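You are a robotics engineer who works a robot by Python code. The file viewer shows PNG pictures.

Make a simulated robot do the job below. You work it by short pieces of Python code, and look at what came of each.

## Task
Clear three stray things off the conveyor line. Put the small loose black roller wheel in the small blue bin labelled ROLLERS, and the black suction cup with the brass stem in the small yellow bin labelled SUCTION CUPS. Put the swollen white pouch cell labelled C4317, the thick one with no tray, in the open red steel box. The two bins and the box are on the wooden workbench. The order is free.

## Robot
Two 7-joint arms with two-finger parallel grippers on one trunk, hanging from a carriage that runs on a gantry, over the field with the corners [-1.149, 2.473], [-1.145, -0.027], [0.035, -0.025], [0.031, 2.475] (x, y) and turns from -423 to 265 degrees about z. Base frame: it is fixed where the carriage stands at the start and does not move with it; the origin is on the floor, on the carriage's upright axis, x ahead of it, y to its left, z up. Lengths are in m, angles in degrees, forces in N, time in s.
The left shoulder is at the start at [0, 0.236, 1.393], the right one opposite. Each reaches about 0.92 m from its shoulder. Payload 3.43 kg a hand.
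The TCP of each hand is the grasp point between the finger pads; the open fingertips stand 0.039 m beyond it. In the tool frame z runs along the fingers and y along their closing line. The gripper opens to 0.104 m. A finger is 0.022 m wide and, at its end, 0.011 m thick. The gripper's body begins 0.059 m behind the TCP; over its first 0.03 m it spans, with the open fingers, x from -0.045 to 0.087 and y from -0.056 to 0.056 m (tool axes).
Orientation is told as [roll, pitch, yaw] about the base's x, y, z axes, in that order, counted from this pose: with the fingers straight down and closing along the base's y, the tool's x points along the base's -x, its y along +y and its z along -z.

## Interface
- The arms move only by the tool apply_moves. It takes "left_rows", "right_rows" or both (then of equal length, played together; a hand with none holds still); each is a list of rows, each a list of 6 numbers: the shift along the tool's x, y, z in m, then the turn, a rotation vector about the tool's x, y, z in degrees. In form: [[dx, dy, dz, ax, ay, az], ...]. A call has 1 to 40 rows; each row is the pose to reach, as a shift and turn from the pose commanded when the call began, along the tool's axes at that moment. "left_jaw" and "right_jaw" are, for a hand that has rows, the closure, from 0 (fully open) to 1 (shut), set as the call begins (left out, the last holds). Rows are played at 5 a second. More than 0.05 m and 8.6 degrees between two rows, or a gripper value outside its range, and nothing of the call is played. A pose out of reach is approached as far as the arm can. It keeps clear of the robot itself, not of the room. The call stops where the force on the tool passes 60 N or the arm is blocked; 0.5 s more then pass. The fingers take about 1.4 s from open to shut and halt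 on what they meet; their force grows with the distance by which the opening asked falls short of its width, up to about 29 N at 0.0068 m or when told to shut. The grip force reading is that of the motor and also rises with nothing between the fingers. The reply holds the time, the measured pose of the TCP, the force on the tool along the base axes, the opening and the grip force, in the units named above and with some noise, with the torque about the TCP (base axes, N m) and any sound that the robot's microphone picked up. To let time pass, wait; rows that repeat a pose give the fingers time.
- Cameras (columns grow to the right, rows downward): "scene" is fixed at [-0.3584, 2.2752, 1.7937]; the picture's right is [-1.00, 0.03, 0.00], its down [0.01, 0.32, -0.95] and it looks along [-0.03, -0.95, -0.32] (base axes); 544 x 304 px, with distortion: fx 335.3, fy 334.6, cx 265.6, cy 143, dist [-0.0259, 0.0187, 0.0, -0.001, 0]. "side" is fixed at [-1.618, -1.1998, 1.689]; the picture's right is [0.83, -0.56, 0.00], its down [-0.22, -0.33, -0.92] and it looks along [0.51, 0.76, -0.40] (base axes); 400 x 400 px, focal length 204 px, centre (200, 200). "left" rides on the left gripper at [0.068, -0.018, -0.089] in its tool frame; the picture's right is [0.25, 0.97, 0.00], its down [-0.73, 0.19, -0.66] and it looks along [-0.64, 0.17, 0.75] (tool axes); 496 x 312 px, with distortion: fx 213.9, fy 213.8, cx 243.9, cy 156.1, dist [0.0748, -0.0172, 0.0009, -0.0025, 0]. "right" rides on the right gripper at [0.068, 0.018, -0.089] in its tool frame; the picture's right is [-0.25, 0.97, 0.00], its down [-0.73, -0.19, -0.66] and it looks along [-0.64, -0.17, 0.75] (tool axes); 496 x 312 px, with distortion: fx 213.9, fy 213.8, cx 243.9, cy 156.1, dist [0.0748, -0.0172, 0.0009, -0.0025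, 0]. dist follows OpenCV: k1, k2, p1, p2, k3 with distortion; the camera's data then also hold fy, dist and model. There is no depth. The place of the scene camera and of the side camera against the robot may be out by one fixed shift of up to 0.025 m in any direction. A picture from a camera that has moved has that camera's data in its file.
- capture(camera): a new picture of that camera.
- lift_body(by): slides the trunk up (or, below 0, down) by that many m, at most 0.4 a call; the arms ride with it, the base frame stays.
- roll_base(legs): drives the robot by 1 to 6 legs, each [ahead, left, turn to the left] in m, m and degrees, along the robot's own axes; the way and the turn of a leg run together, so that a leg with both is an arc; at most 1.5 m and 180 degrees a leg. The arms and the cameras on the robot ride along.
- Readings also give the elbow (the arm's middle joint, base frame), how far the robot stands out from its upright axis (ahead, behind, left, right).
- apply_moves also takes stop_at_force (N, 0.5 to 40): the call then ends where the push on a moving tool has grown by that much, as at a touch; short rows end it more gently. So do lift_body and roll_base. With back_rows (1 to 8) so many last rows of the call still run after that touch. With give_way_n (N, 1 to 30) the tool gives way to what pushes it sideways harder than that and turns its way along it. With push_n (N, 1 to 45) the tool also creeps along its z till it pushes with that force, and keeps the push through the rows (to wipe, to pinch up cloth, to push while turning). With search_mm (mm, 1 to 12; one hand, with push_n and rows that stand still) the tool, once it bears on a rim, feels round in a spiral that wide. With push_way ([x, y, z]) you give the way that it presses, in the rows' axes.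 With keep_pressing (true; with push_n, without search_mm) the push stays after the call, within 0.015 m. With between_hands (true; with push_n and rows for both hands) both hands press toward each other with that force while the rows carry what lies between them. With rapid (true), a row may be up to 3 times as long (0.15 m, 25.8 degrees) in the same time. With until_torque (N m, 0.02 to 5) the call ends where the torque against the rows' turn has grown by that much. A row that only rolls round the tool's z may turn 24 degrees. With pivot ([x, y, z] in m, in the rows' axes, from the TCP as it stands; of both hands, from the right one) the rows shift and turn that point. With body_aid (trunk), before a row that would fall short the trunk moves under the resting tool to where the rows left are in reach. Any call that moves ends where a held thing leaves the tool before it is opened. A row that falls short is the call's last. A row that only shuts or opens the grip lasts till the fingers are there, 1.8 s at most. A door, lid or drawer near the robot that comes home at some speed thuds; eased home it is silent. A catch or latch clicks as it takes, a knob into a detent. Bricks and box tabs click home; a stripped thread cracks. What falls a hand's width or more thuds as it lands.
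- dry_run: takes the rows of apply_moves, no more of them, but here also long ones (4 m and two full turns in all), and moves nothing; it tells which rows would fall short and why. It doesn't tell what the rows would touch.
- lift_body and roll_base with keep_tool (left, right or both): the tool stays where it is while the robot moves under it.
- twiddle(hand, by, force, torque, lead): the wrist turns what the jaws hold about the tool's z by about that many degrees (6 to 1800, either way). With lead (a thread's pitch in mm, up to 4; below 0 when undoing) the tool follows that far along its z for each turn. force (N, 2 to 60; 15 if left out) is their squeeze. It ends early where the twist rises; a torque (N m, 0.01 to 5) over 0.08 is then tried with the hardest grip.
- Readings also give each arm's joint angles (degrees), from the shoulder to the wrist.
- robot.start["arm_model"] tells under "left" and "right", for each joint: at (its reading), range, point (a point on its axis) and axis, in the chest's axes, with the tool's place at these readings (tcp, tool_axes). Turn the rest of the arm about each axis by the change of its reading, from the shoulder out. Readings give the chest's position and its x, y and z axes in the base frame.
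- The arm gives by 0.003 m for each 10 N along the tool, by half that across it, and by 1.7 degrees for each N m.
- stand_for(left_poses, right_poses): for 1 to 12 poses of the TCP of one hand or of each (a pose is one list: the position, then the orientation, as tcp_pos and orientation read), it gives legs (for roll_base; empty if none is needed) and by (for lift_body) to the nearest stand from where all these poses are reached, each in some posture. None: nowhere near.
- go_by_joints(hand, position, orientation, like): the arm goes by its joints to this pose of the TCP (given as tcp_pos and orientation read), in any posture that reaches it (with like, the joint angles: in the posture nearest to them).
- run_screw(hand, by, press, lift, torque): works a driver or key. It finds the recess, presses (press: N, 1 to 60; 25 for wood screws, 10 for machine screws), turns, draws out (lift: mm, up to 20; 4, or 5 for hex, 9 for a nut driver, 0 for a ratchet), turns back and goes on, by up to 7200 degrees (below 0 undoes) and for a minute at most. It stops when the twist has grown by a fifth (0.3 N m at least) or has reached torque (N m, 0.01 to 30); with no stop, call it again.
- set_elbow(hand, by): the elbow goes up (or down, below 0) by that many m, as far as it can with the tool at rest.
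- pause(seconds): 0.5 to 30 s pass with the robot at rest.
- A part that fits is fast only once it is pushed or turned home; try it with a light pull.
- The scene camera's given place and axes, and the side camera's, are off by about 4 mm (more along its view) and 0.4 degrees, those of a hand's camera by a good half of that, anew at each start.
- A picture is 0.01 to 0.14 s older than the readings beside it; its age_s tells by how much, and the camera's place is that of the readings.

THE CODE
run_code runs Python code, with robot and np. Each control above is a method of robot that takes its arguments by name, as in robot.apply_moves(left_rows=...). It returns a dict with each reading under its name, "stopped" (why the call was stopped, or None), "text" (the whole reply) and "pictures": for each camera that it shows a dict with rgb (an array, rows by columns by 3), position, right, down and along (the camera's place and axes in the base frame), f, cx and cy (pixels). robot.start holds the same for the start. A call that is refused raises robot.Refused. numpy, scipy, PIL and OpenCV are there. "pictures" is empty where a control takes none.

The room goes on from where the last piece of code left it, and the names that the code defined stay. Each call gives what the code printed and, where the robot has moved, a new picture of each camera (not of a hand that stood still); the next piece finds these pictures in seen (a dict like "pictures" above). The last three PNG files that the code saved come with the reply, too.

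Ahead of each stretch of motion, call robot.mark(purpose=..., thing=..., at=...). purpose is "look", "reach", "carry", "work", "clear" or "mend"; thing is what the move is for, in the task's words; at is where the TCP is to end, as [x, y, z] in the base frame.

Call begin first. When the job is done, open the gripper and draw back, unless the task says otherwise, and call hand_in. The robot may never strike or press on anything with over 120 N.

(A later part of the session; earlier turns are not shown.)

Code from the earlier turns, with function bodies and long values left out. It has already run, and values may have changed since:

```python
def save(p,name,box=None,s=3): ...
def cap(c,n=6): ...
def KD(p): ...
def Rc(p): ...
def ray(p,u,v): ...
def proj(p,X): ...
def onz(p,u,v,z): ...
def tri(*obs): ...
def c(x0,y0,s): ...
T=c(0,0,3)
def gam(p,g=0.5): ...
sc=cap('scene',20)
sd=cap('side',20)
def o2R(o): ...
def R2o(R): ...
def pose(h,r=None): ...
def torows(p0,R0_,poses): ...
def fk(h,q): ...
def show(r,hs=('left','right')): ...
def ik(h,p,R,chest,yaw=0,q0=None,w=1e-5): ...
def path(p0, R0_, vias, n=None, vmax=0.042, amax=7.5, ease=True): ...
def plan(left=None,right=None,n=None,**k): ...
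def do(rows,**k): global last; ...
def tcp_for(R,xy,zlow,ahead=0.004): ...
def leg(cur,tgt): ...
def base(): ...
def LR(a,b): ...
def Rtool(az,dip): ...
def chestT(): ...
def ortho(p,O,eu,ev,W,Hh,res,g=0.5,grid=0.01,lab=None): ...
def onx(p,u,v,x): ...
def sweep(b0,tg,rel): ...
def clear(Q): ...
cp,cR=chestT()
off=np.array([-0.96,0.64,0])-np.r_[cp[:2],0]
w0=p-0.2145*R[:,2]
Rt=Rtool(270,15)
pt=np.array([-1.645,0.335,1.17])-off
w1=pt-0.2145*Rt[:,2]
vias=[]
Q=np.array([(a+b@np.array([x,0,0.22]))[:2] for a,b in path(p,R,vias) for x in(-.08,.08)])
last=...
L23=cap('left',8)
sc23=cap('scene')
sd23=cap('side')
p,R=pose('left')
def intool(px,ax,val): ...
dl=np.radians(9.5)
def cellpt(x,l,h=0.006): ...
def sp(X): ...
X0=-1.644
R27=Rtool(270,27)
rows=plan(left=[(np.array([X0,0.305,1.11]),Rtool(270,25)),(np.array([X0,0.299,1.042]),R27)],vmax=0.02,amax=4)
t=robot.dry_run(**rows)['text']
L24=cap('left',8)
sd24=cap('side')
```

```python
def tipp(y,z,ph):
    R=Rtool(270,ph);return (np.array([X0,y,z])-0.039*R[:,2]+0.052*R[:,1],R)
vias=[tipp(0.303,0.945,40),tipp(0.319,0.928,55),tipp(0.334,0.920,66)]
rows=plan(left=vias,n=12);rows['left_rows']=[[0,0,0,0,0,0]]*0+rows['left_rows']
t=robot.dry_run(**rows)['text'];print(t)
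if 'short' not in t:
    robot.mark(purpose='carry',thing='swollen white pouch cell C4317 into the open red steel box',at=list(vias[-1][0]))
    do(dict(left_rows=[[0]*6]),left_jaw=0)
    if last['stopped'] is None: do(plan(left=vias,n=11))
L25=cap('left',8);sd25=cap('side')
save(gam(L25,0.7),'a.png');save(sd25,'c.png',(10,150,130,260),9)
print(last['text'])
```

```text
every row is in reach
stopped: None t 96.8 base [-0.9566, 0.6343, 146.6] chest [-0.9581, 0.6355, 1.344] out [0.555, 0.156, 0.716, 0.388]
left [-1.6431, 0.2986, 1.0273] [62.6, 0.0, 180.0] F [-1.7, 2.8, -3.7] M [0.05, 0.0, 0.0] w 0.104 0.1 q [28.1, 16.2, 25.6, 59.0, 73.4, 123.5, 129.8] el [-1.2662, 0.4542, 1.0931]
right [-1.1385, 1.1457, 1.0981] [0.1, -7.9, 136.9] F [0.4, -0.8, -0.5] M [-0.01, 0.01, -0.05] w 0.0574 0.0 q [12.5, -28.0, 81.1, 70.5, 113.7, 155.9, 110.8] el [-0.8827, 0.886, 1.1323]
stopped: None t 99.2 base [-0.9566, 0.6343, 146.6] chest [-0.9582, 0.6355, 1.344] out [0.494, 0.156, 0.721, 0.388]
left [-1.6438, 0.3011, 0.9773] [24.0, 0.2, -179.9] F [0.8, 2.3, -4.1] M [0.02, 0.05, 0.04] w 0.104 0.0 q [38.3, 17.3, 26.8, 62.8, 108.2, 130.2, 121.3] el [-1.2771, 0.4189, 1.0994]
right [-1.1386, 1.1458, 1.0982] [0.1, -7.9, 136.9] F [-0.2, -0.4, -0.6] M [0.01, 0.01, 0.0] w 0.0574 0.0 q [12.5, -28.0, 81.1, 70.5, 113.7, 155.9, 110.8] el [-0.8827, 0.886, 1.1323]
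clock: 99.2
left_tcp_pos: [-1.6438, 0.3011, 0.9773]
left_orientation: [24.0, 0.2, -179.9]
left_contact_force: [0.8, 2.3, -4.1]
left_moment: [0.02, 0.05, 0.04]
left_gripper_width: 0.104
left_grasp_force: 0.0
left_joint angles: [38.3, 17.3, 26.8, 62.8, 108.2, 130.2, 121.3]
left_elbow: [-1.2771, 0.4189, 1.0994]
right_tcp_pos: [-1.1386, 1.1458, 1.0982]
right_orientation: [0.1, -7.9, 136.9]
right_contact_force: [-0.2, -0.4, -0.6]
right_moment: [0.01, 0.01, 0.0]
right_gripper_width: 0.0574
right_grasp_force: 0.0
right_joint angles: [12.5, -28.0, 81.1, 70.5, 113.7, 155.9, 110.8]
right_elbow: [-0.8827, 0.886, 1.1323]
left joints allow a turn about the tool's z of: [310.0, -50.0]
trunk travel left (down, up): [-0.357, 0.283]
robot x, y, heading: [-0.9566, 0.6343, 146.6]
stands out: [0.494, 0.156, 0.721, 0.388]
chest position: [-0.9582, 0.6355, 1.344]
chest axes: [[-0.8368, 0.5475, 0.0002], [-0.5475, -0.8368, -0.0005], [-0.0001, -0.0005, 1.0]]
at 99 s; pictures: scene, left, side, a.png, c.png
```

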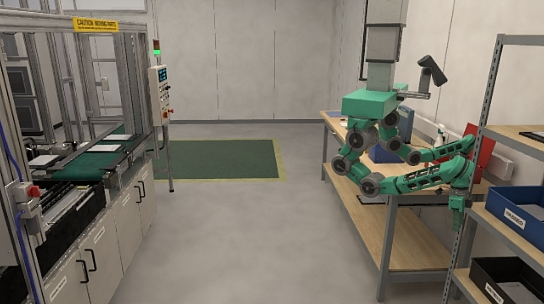

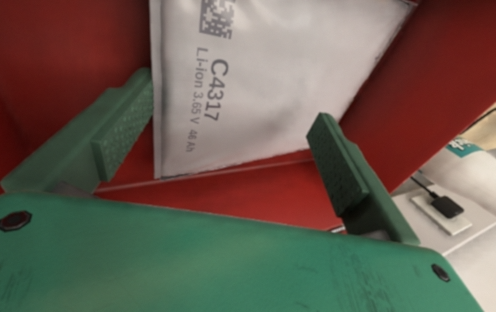

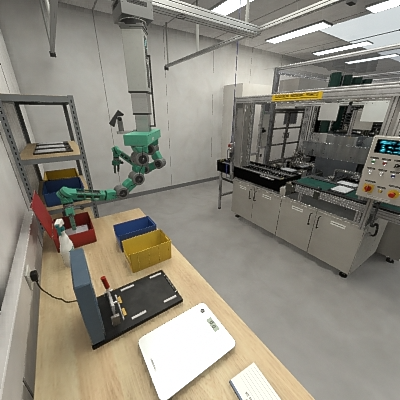

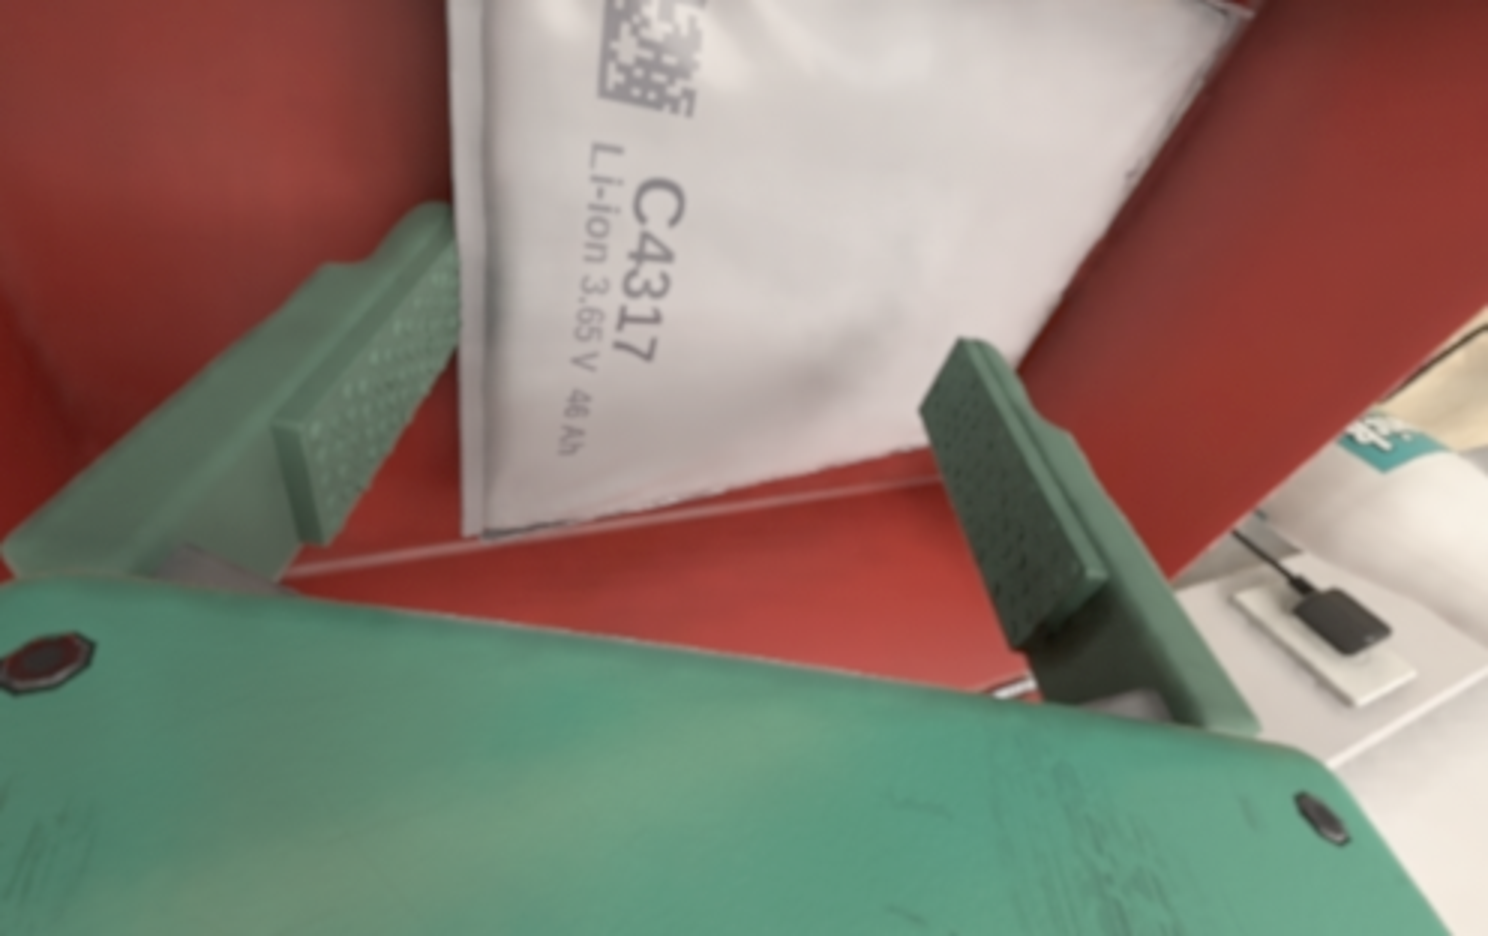

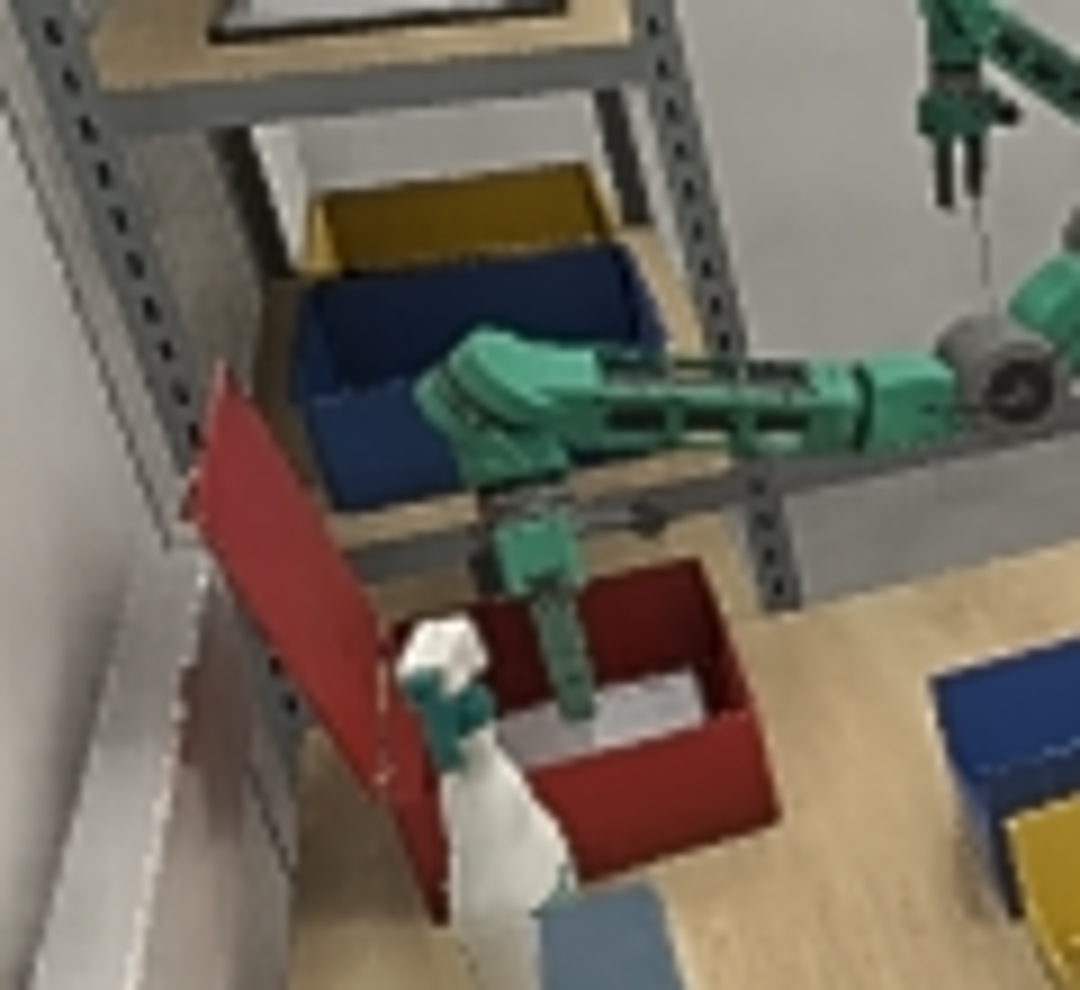

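```python
vias=[tipp(0.341,0.912,67.5),tipp(0.355,0.910,71.5)]
robot.mark(purpose='clear',thing='swollen white pouch cell C4317',at=list(vias[-1][0]))
do(plan(left=vias,n=7),stop_at_force=12)
L26=cap('left',8);save(gam(L26,0.7),'a.png')
print([l for l in last['text'].split('\n') if 'sound' in l or 'thud' in l])
```

```text
stopped: None t 101.6 base [-0.9566, 0.6343, 146.6] chest [-0.9582, 0.6351, 1.344] out [0.493, 0.156, 0.706, 0.387]
left [-1.6435, 0.3182, 0.9622] [18.5, -0.1, 179.7] F [-0.1, -0.1, 0.6] M [0.01, 0.02, -0.01] w 0.104 0.0 q [38.5, 17.5, 25.6, 63.1, 113.9, 130.2, 122.5] el [-1.2714, 0.42, 1.096]
right [-1.1383, 1.1463, 1.0991] [0.1, -7.9, 136.9] F [0.1, 0.7, 0.5] M [-0.02, -0.03, 0.0] w 0.0574 0.1 q [12.5, -28.0, 81.1, 70.5, 113.7, 155.9, 110.8] el [-0.8827, 0.886, 1.1323]
[]
at 102 s; pictures: scene, left, side, a.png
```

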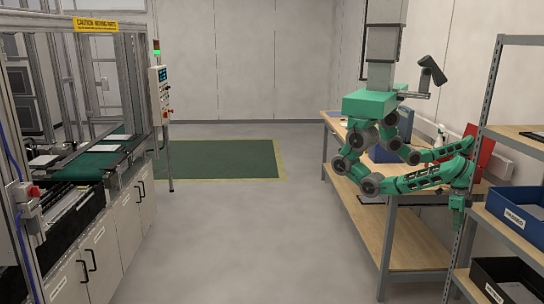

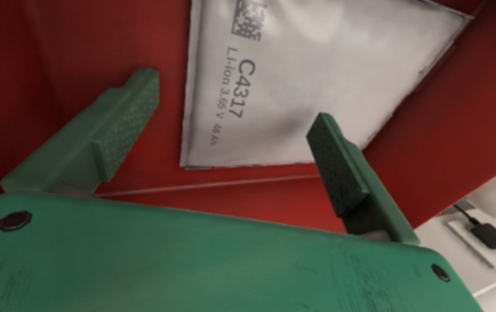

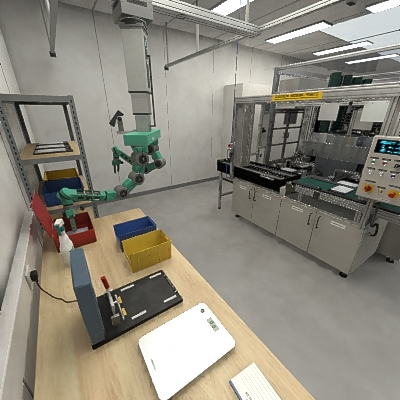

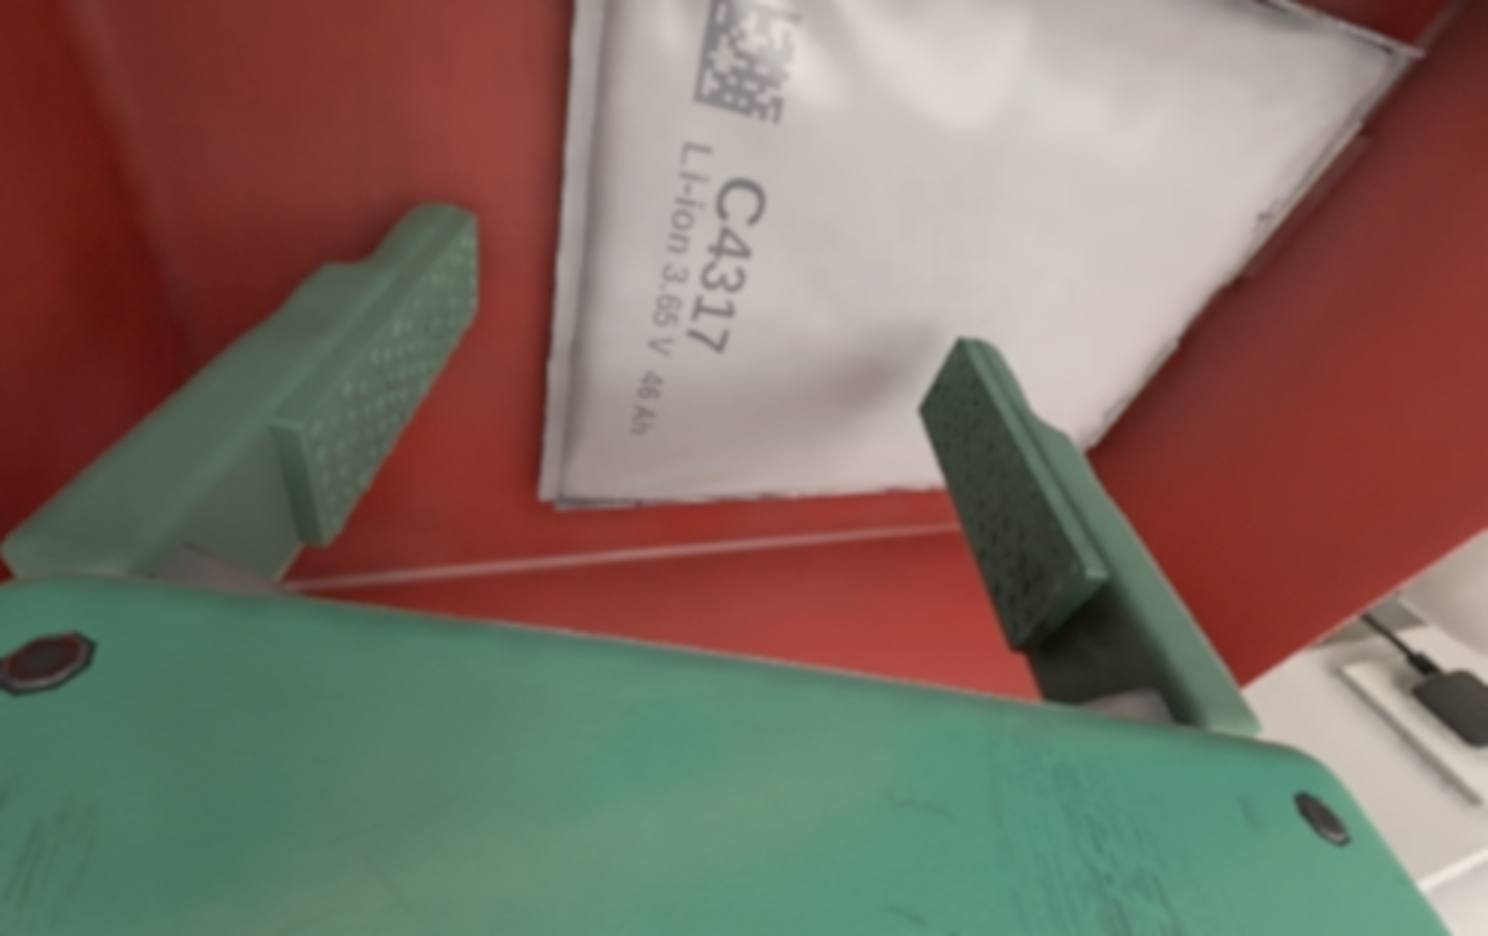

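```python
p,R=pose('left')
vias=[(p+[0,-0.003,0.125],R),(p+[0.07,0.01,0.19],Rtool(262,62))]
rows=plan(left=vias,vmax=0.035);t=robot.dry_run(**rows)['text'];print(t)
if 'short' not in t:
    robot.mark(purpose='clear',thing='swollen white pouch cell C4317',at=list(vias[-1][0]))
    do(rows)
L27=cap('left',4);sd27=cap('side');sc27=cap('scene')
save(L27,'a.png',s=2.5)
save(np.hstack([sd['rgb'][150:330,0:200],sd27['rgb'][150:330,0:200]]),'b.png',s=4)
save(np.hstack([sc['rgb'][60:250,0:190],sc27['rgb'][60:250,0:190]]),'c.png',s=4)
```

```text
every row is in reach
stopped: None t 103.8 base [-0.9566, 0.6343, 146.6] chest [-0.9583, 0.635, 1.344] out [0.468, 0.156, 0.667, 0.387]
left [-1.5753, 0.326, 1.1514] [27.9, -0.3, 172.1] F [-0.7, -0.3, -0.3] M [0.03, -0.01, 0.02] w 0.104 0.0 q [34.5, -4.6, 68.4, 63.0, 75.6, 162.4, 80.8] el [-1.237, 0.4355, 1.1442]
right [-1.1384, 1.1462, 1.0991] [0.1, -7.9, 136.9] F [0.2, -0.5, 0.0] M [-0.01, -0.01, -0.04] w 0.0574 0.0 q [12.5, -28.0, 81.2, 70.4, 113.7, 155.9, 110.8] el [-0.8827, 0.886, 1.1323]
at 104 s; pictures: scene, left, side, a.png, b.png, c.png
```

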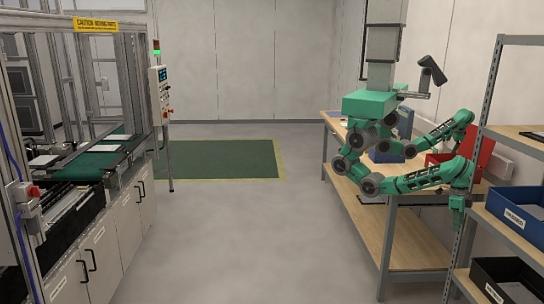

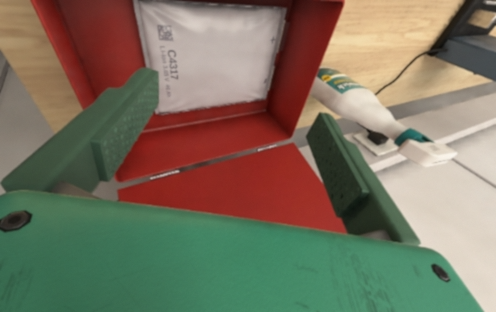

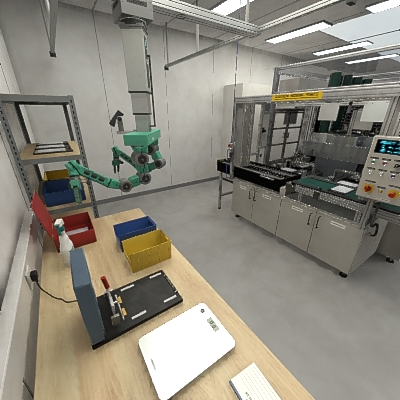

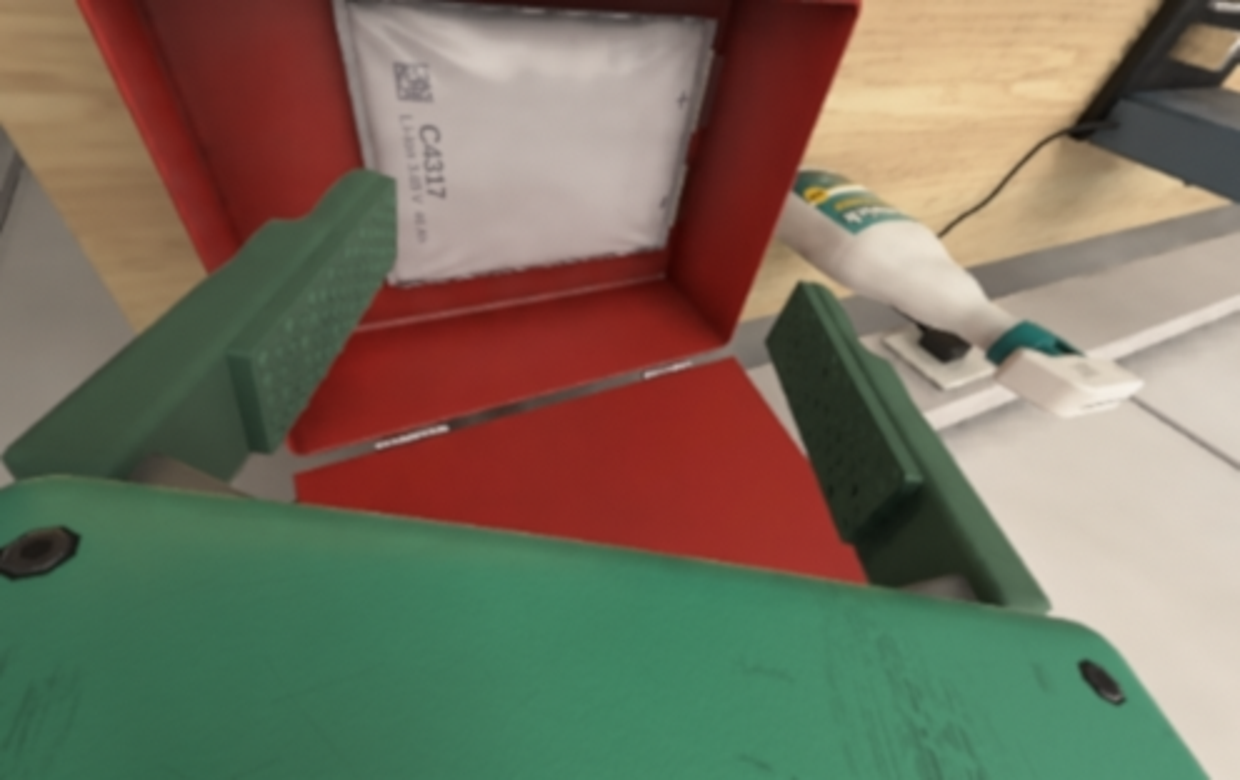

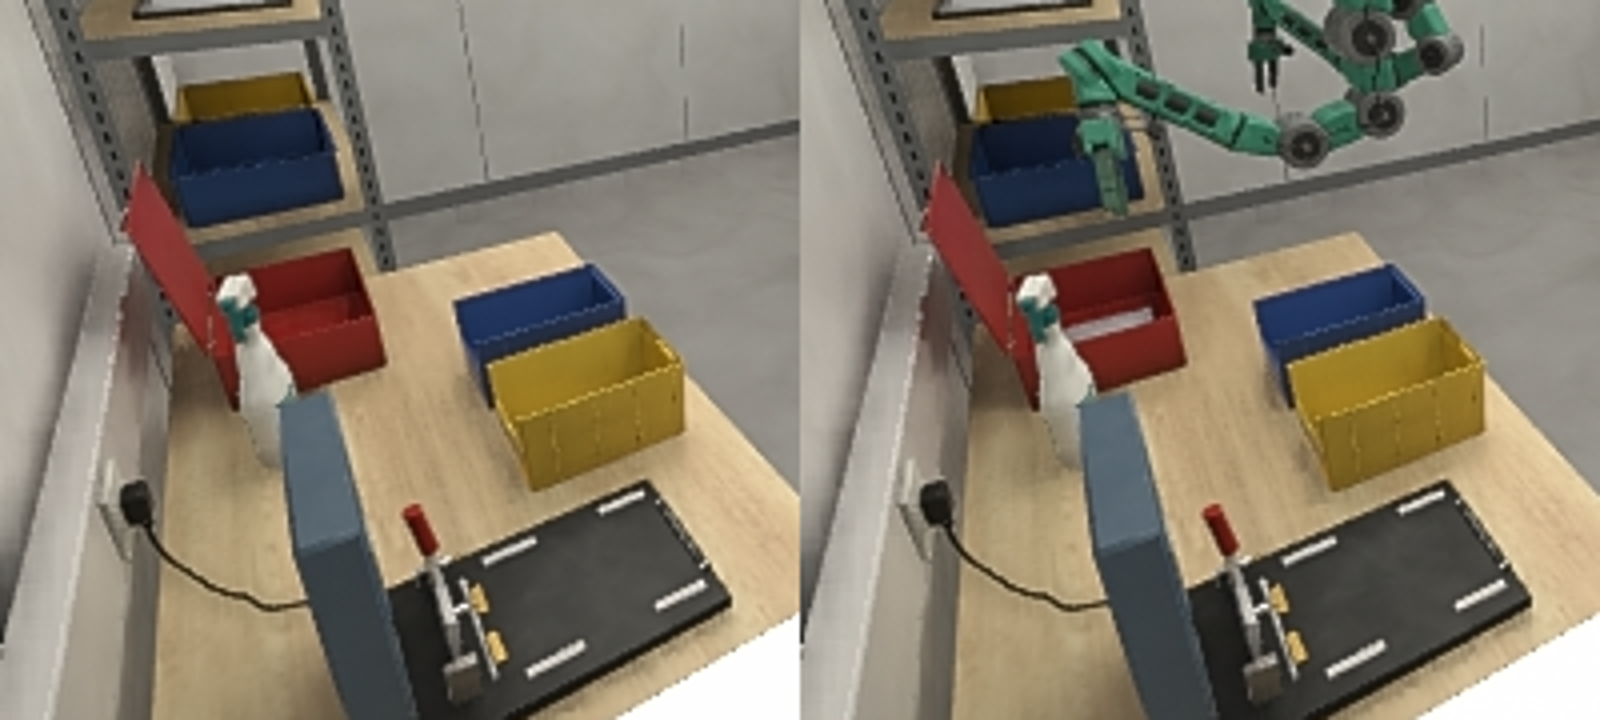

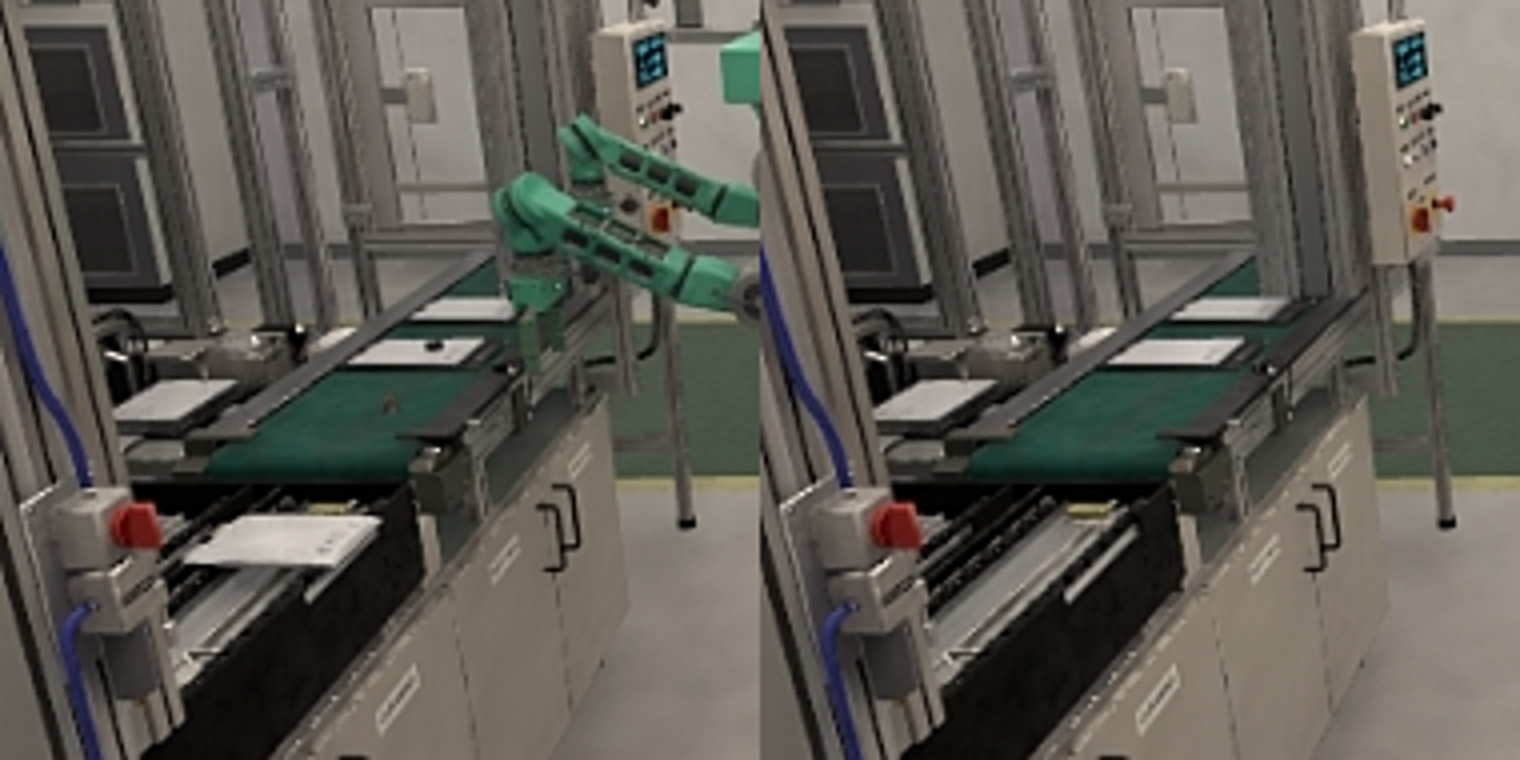

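Request:
hand_in()

```text
Handed in.
```

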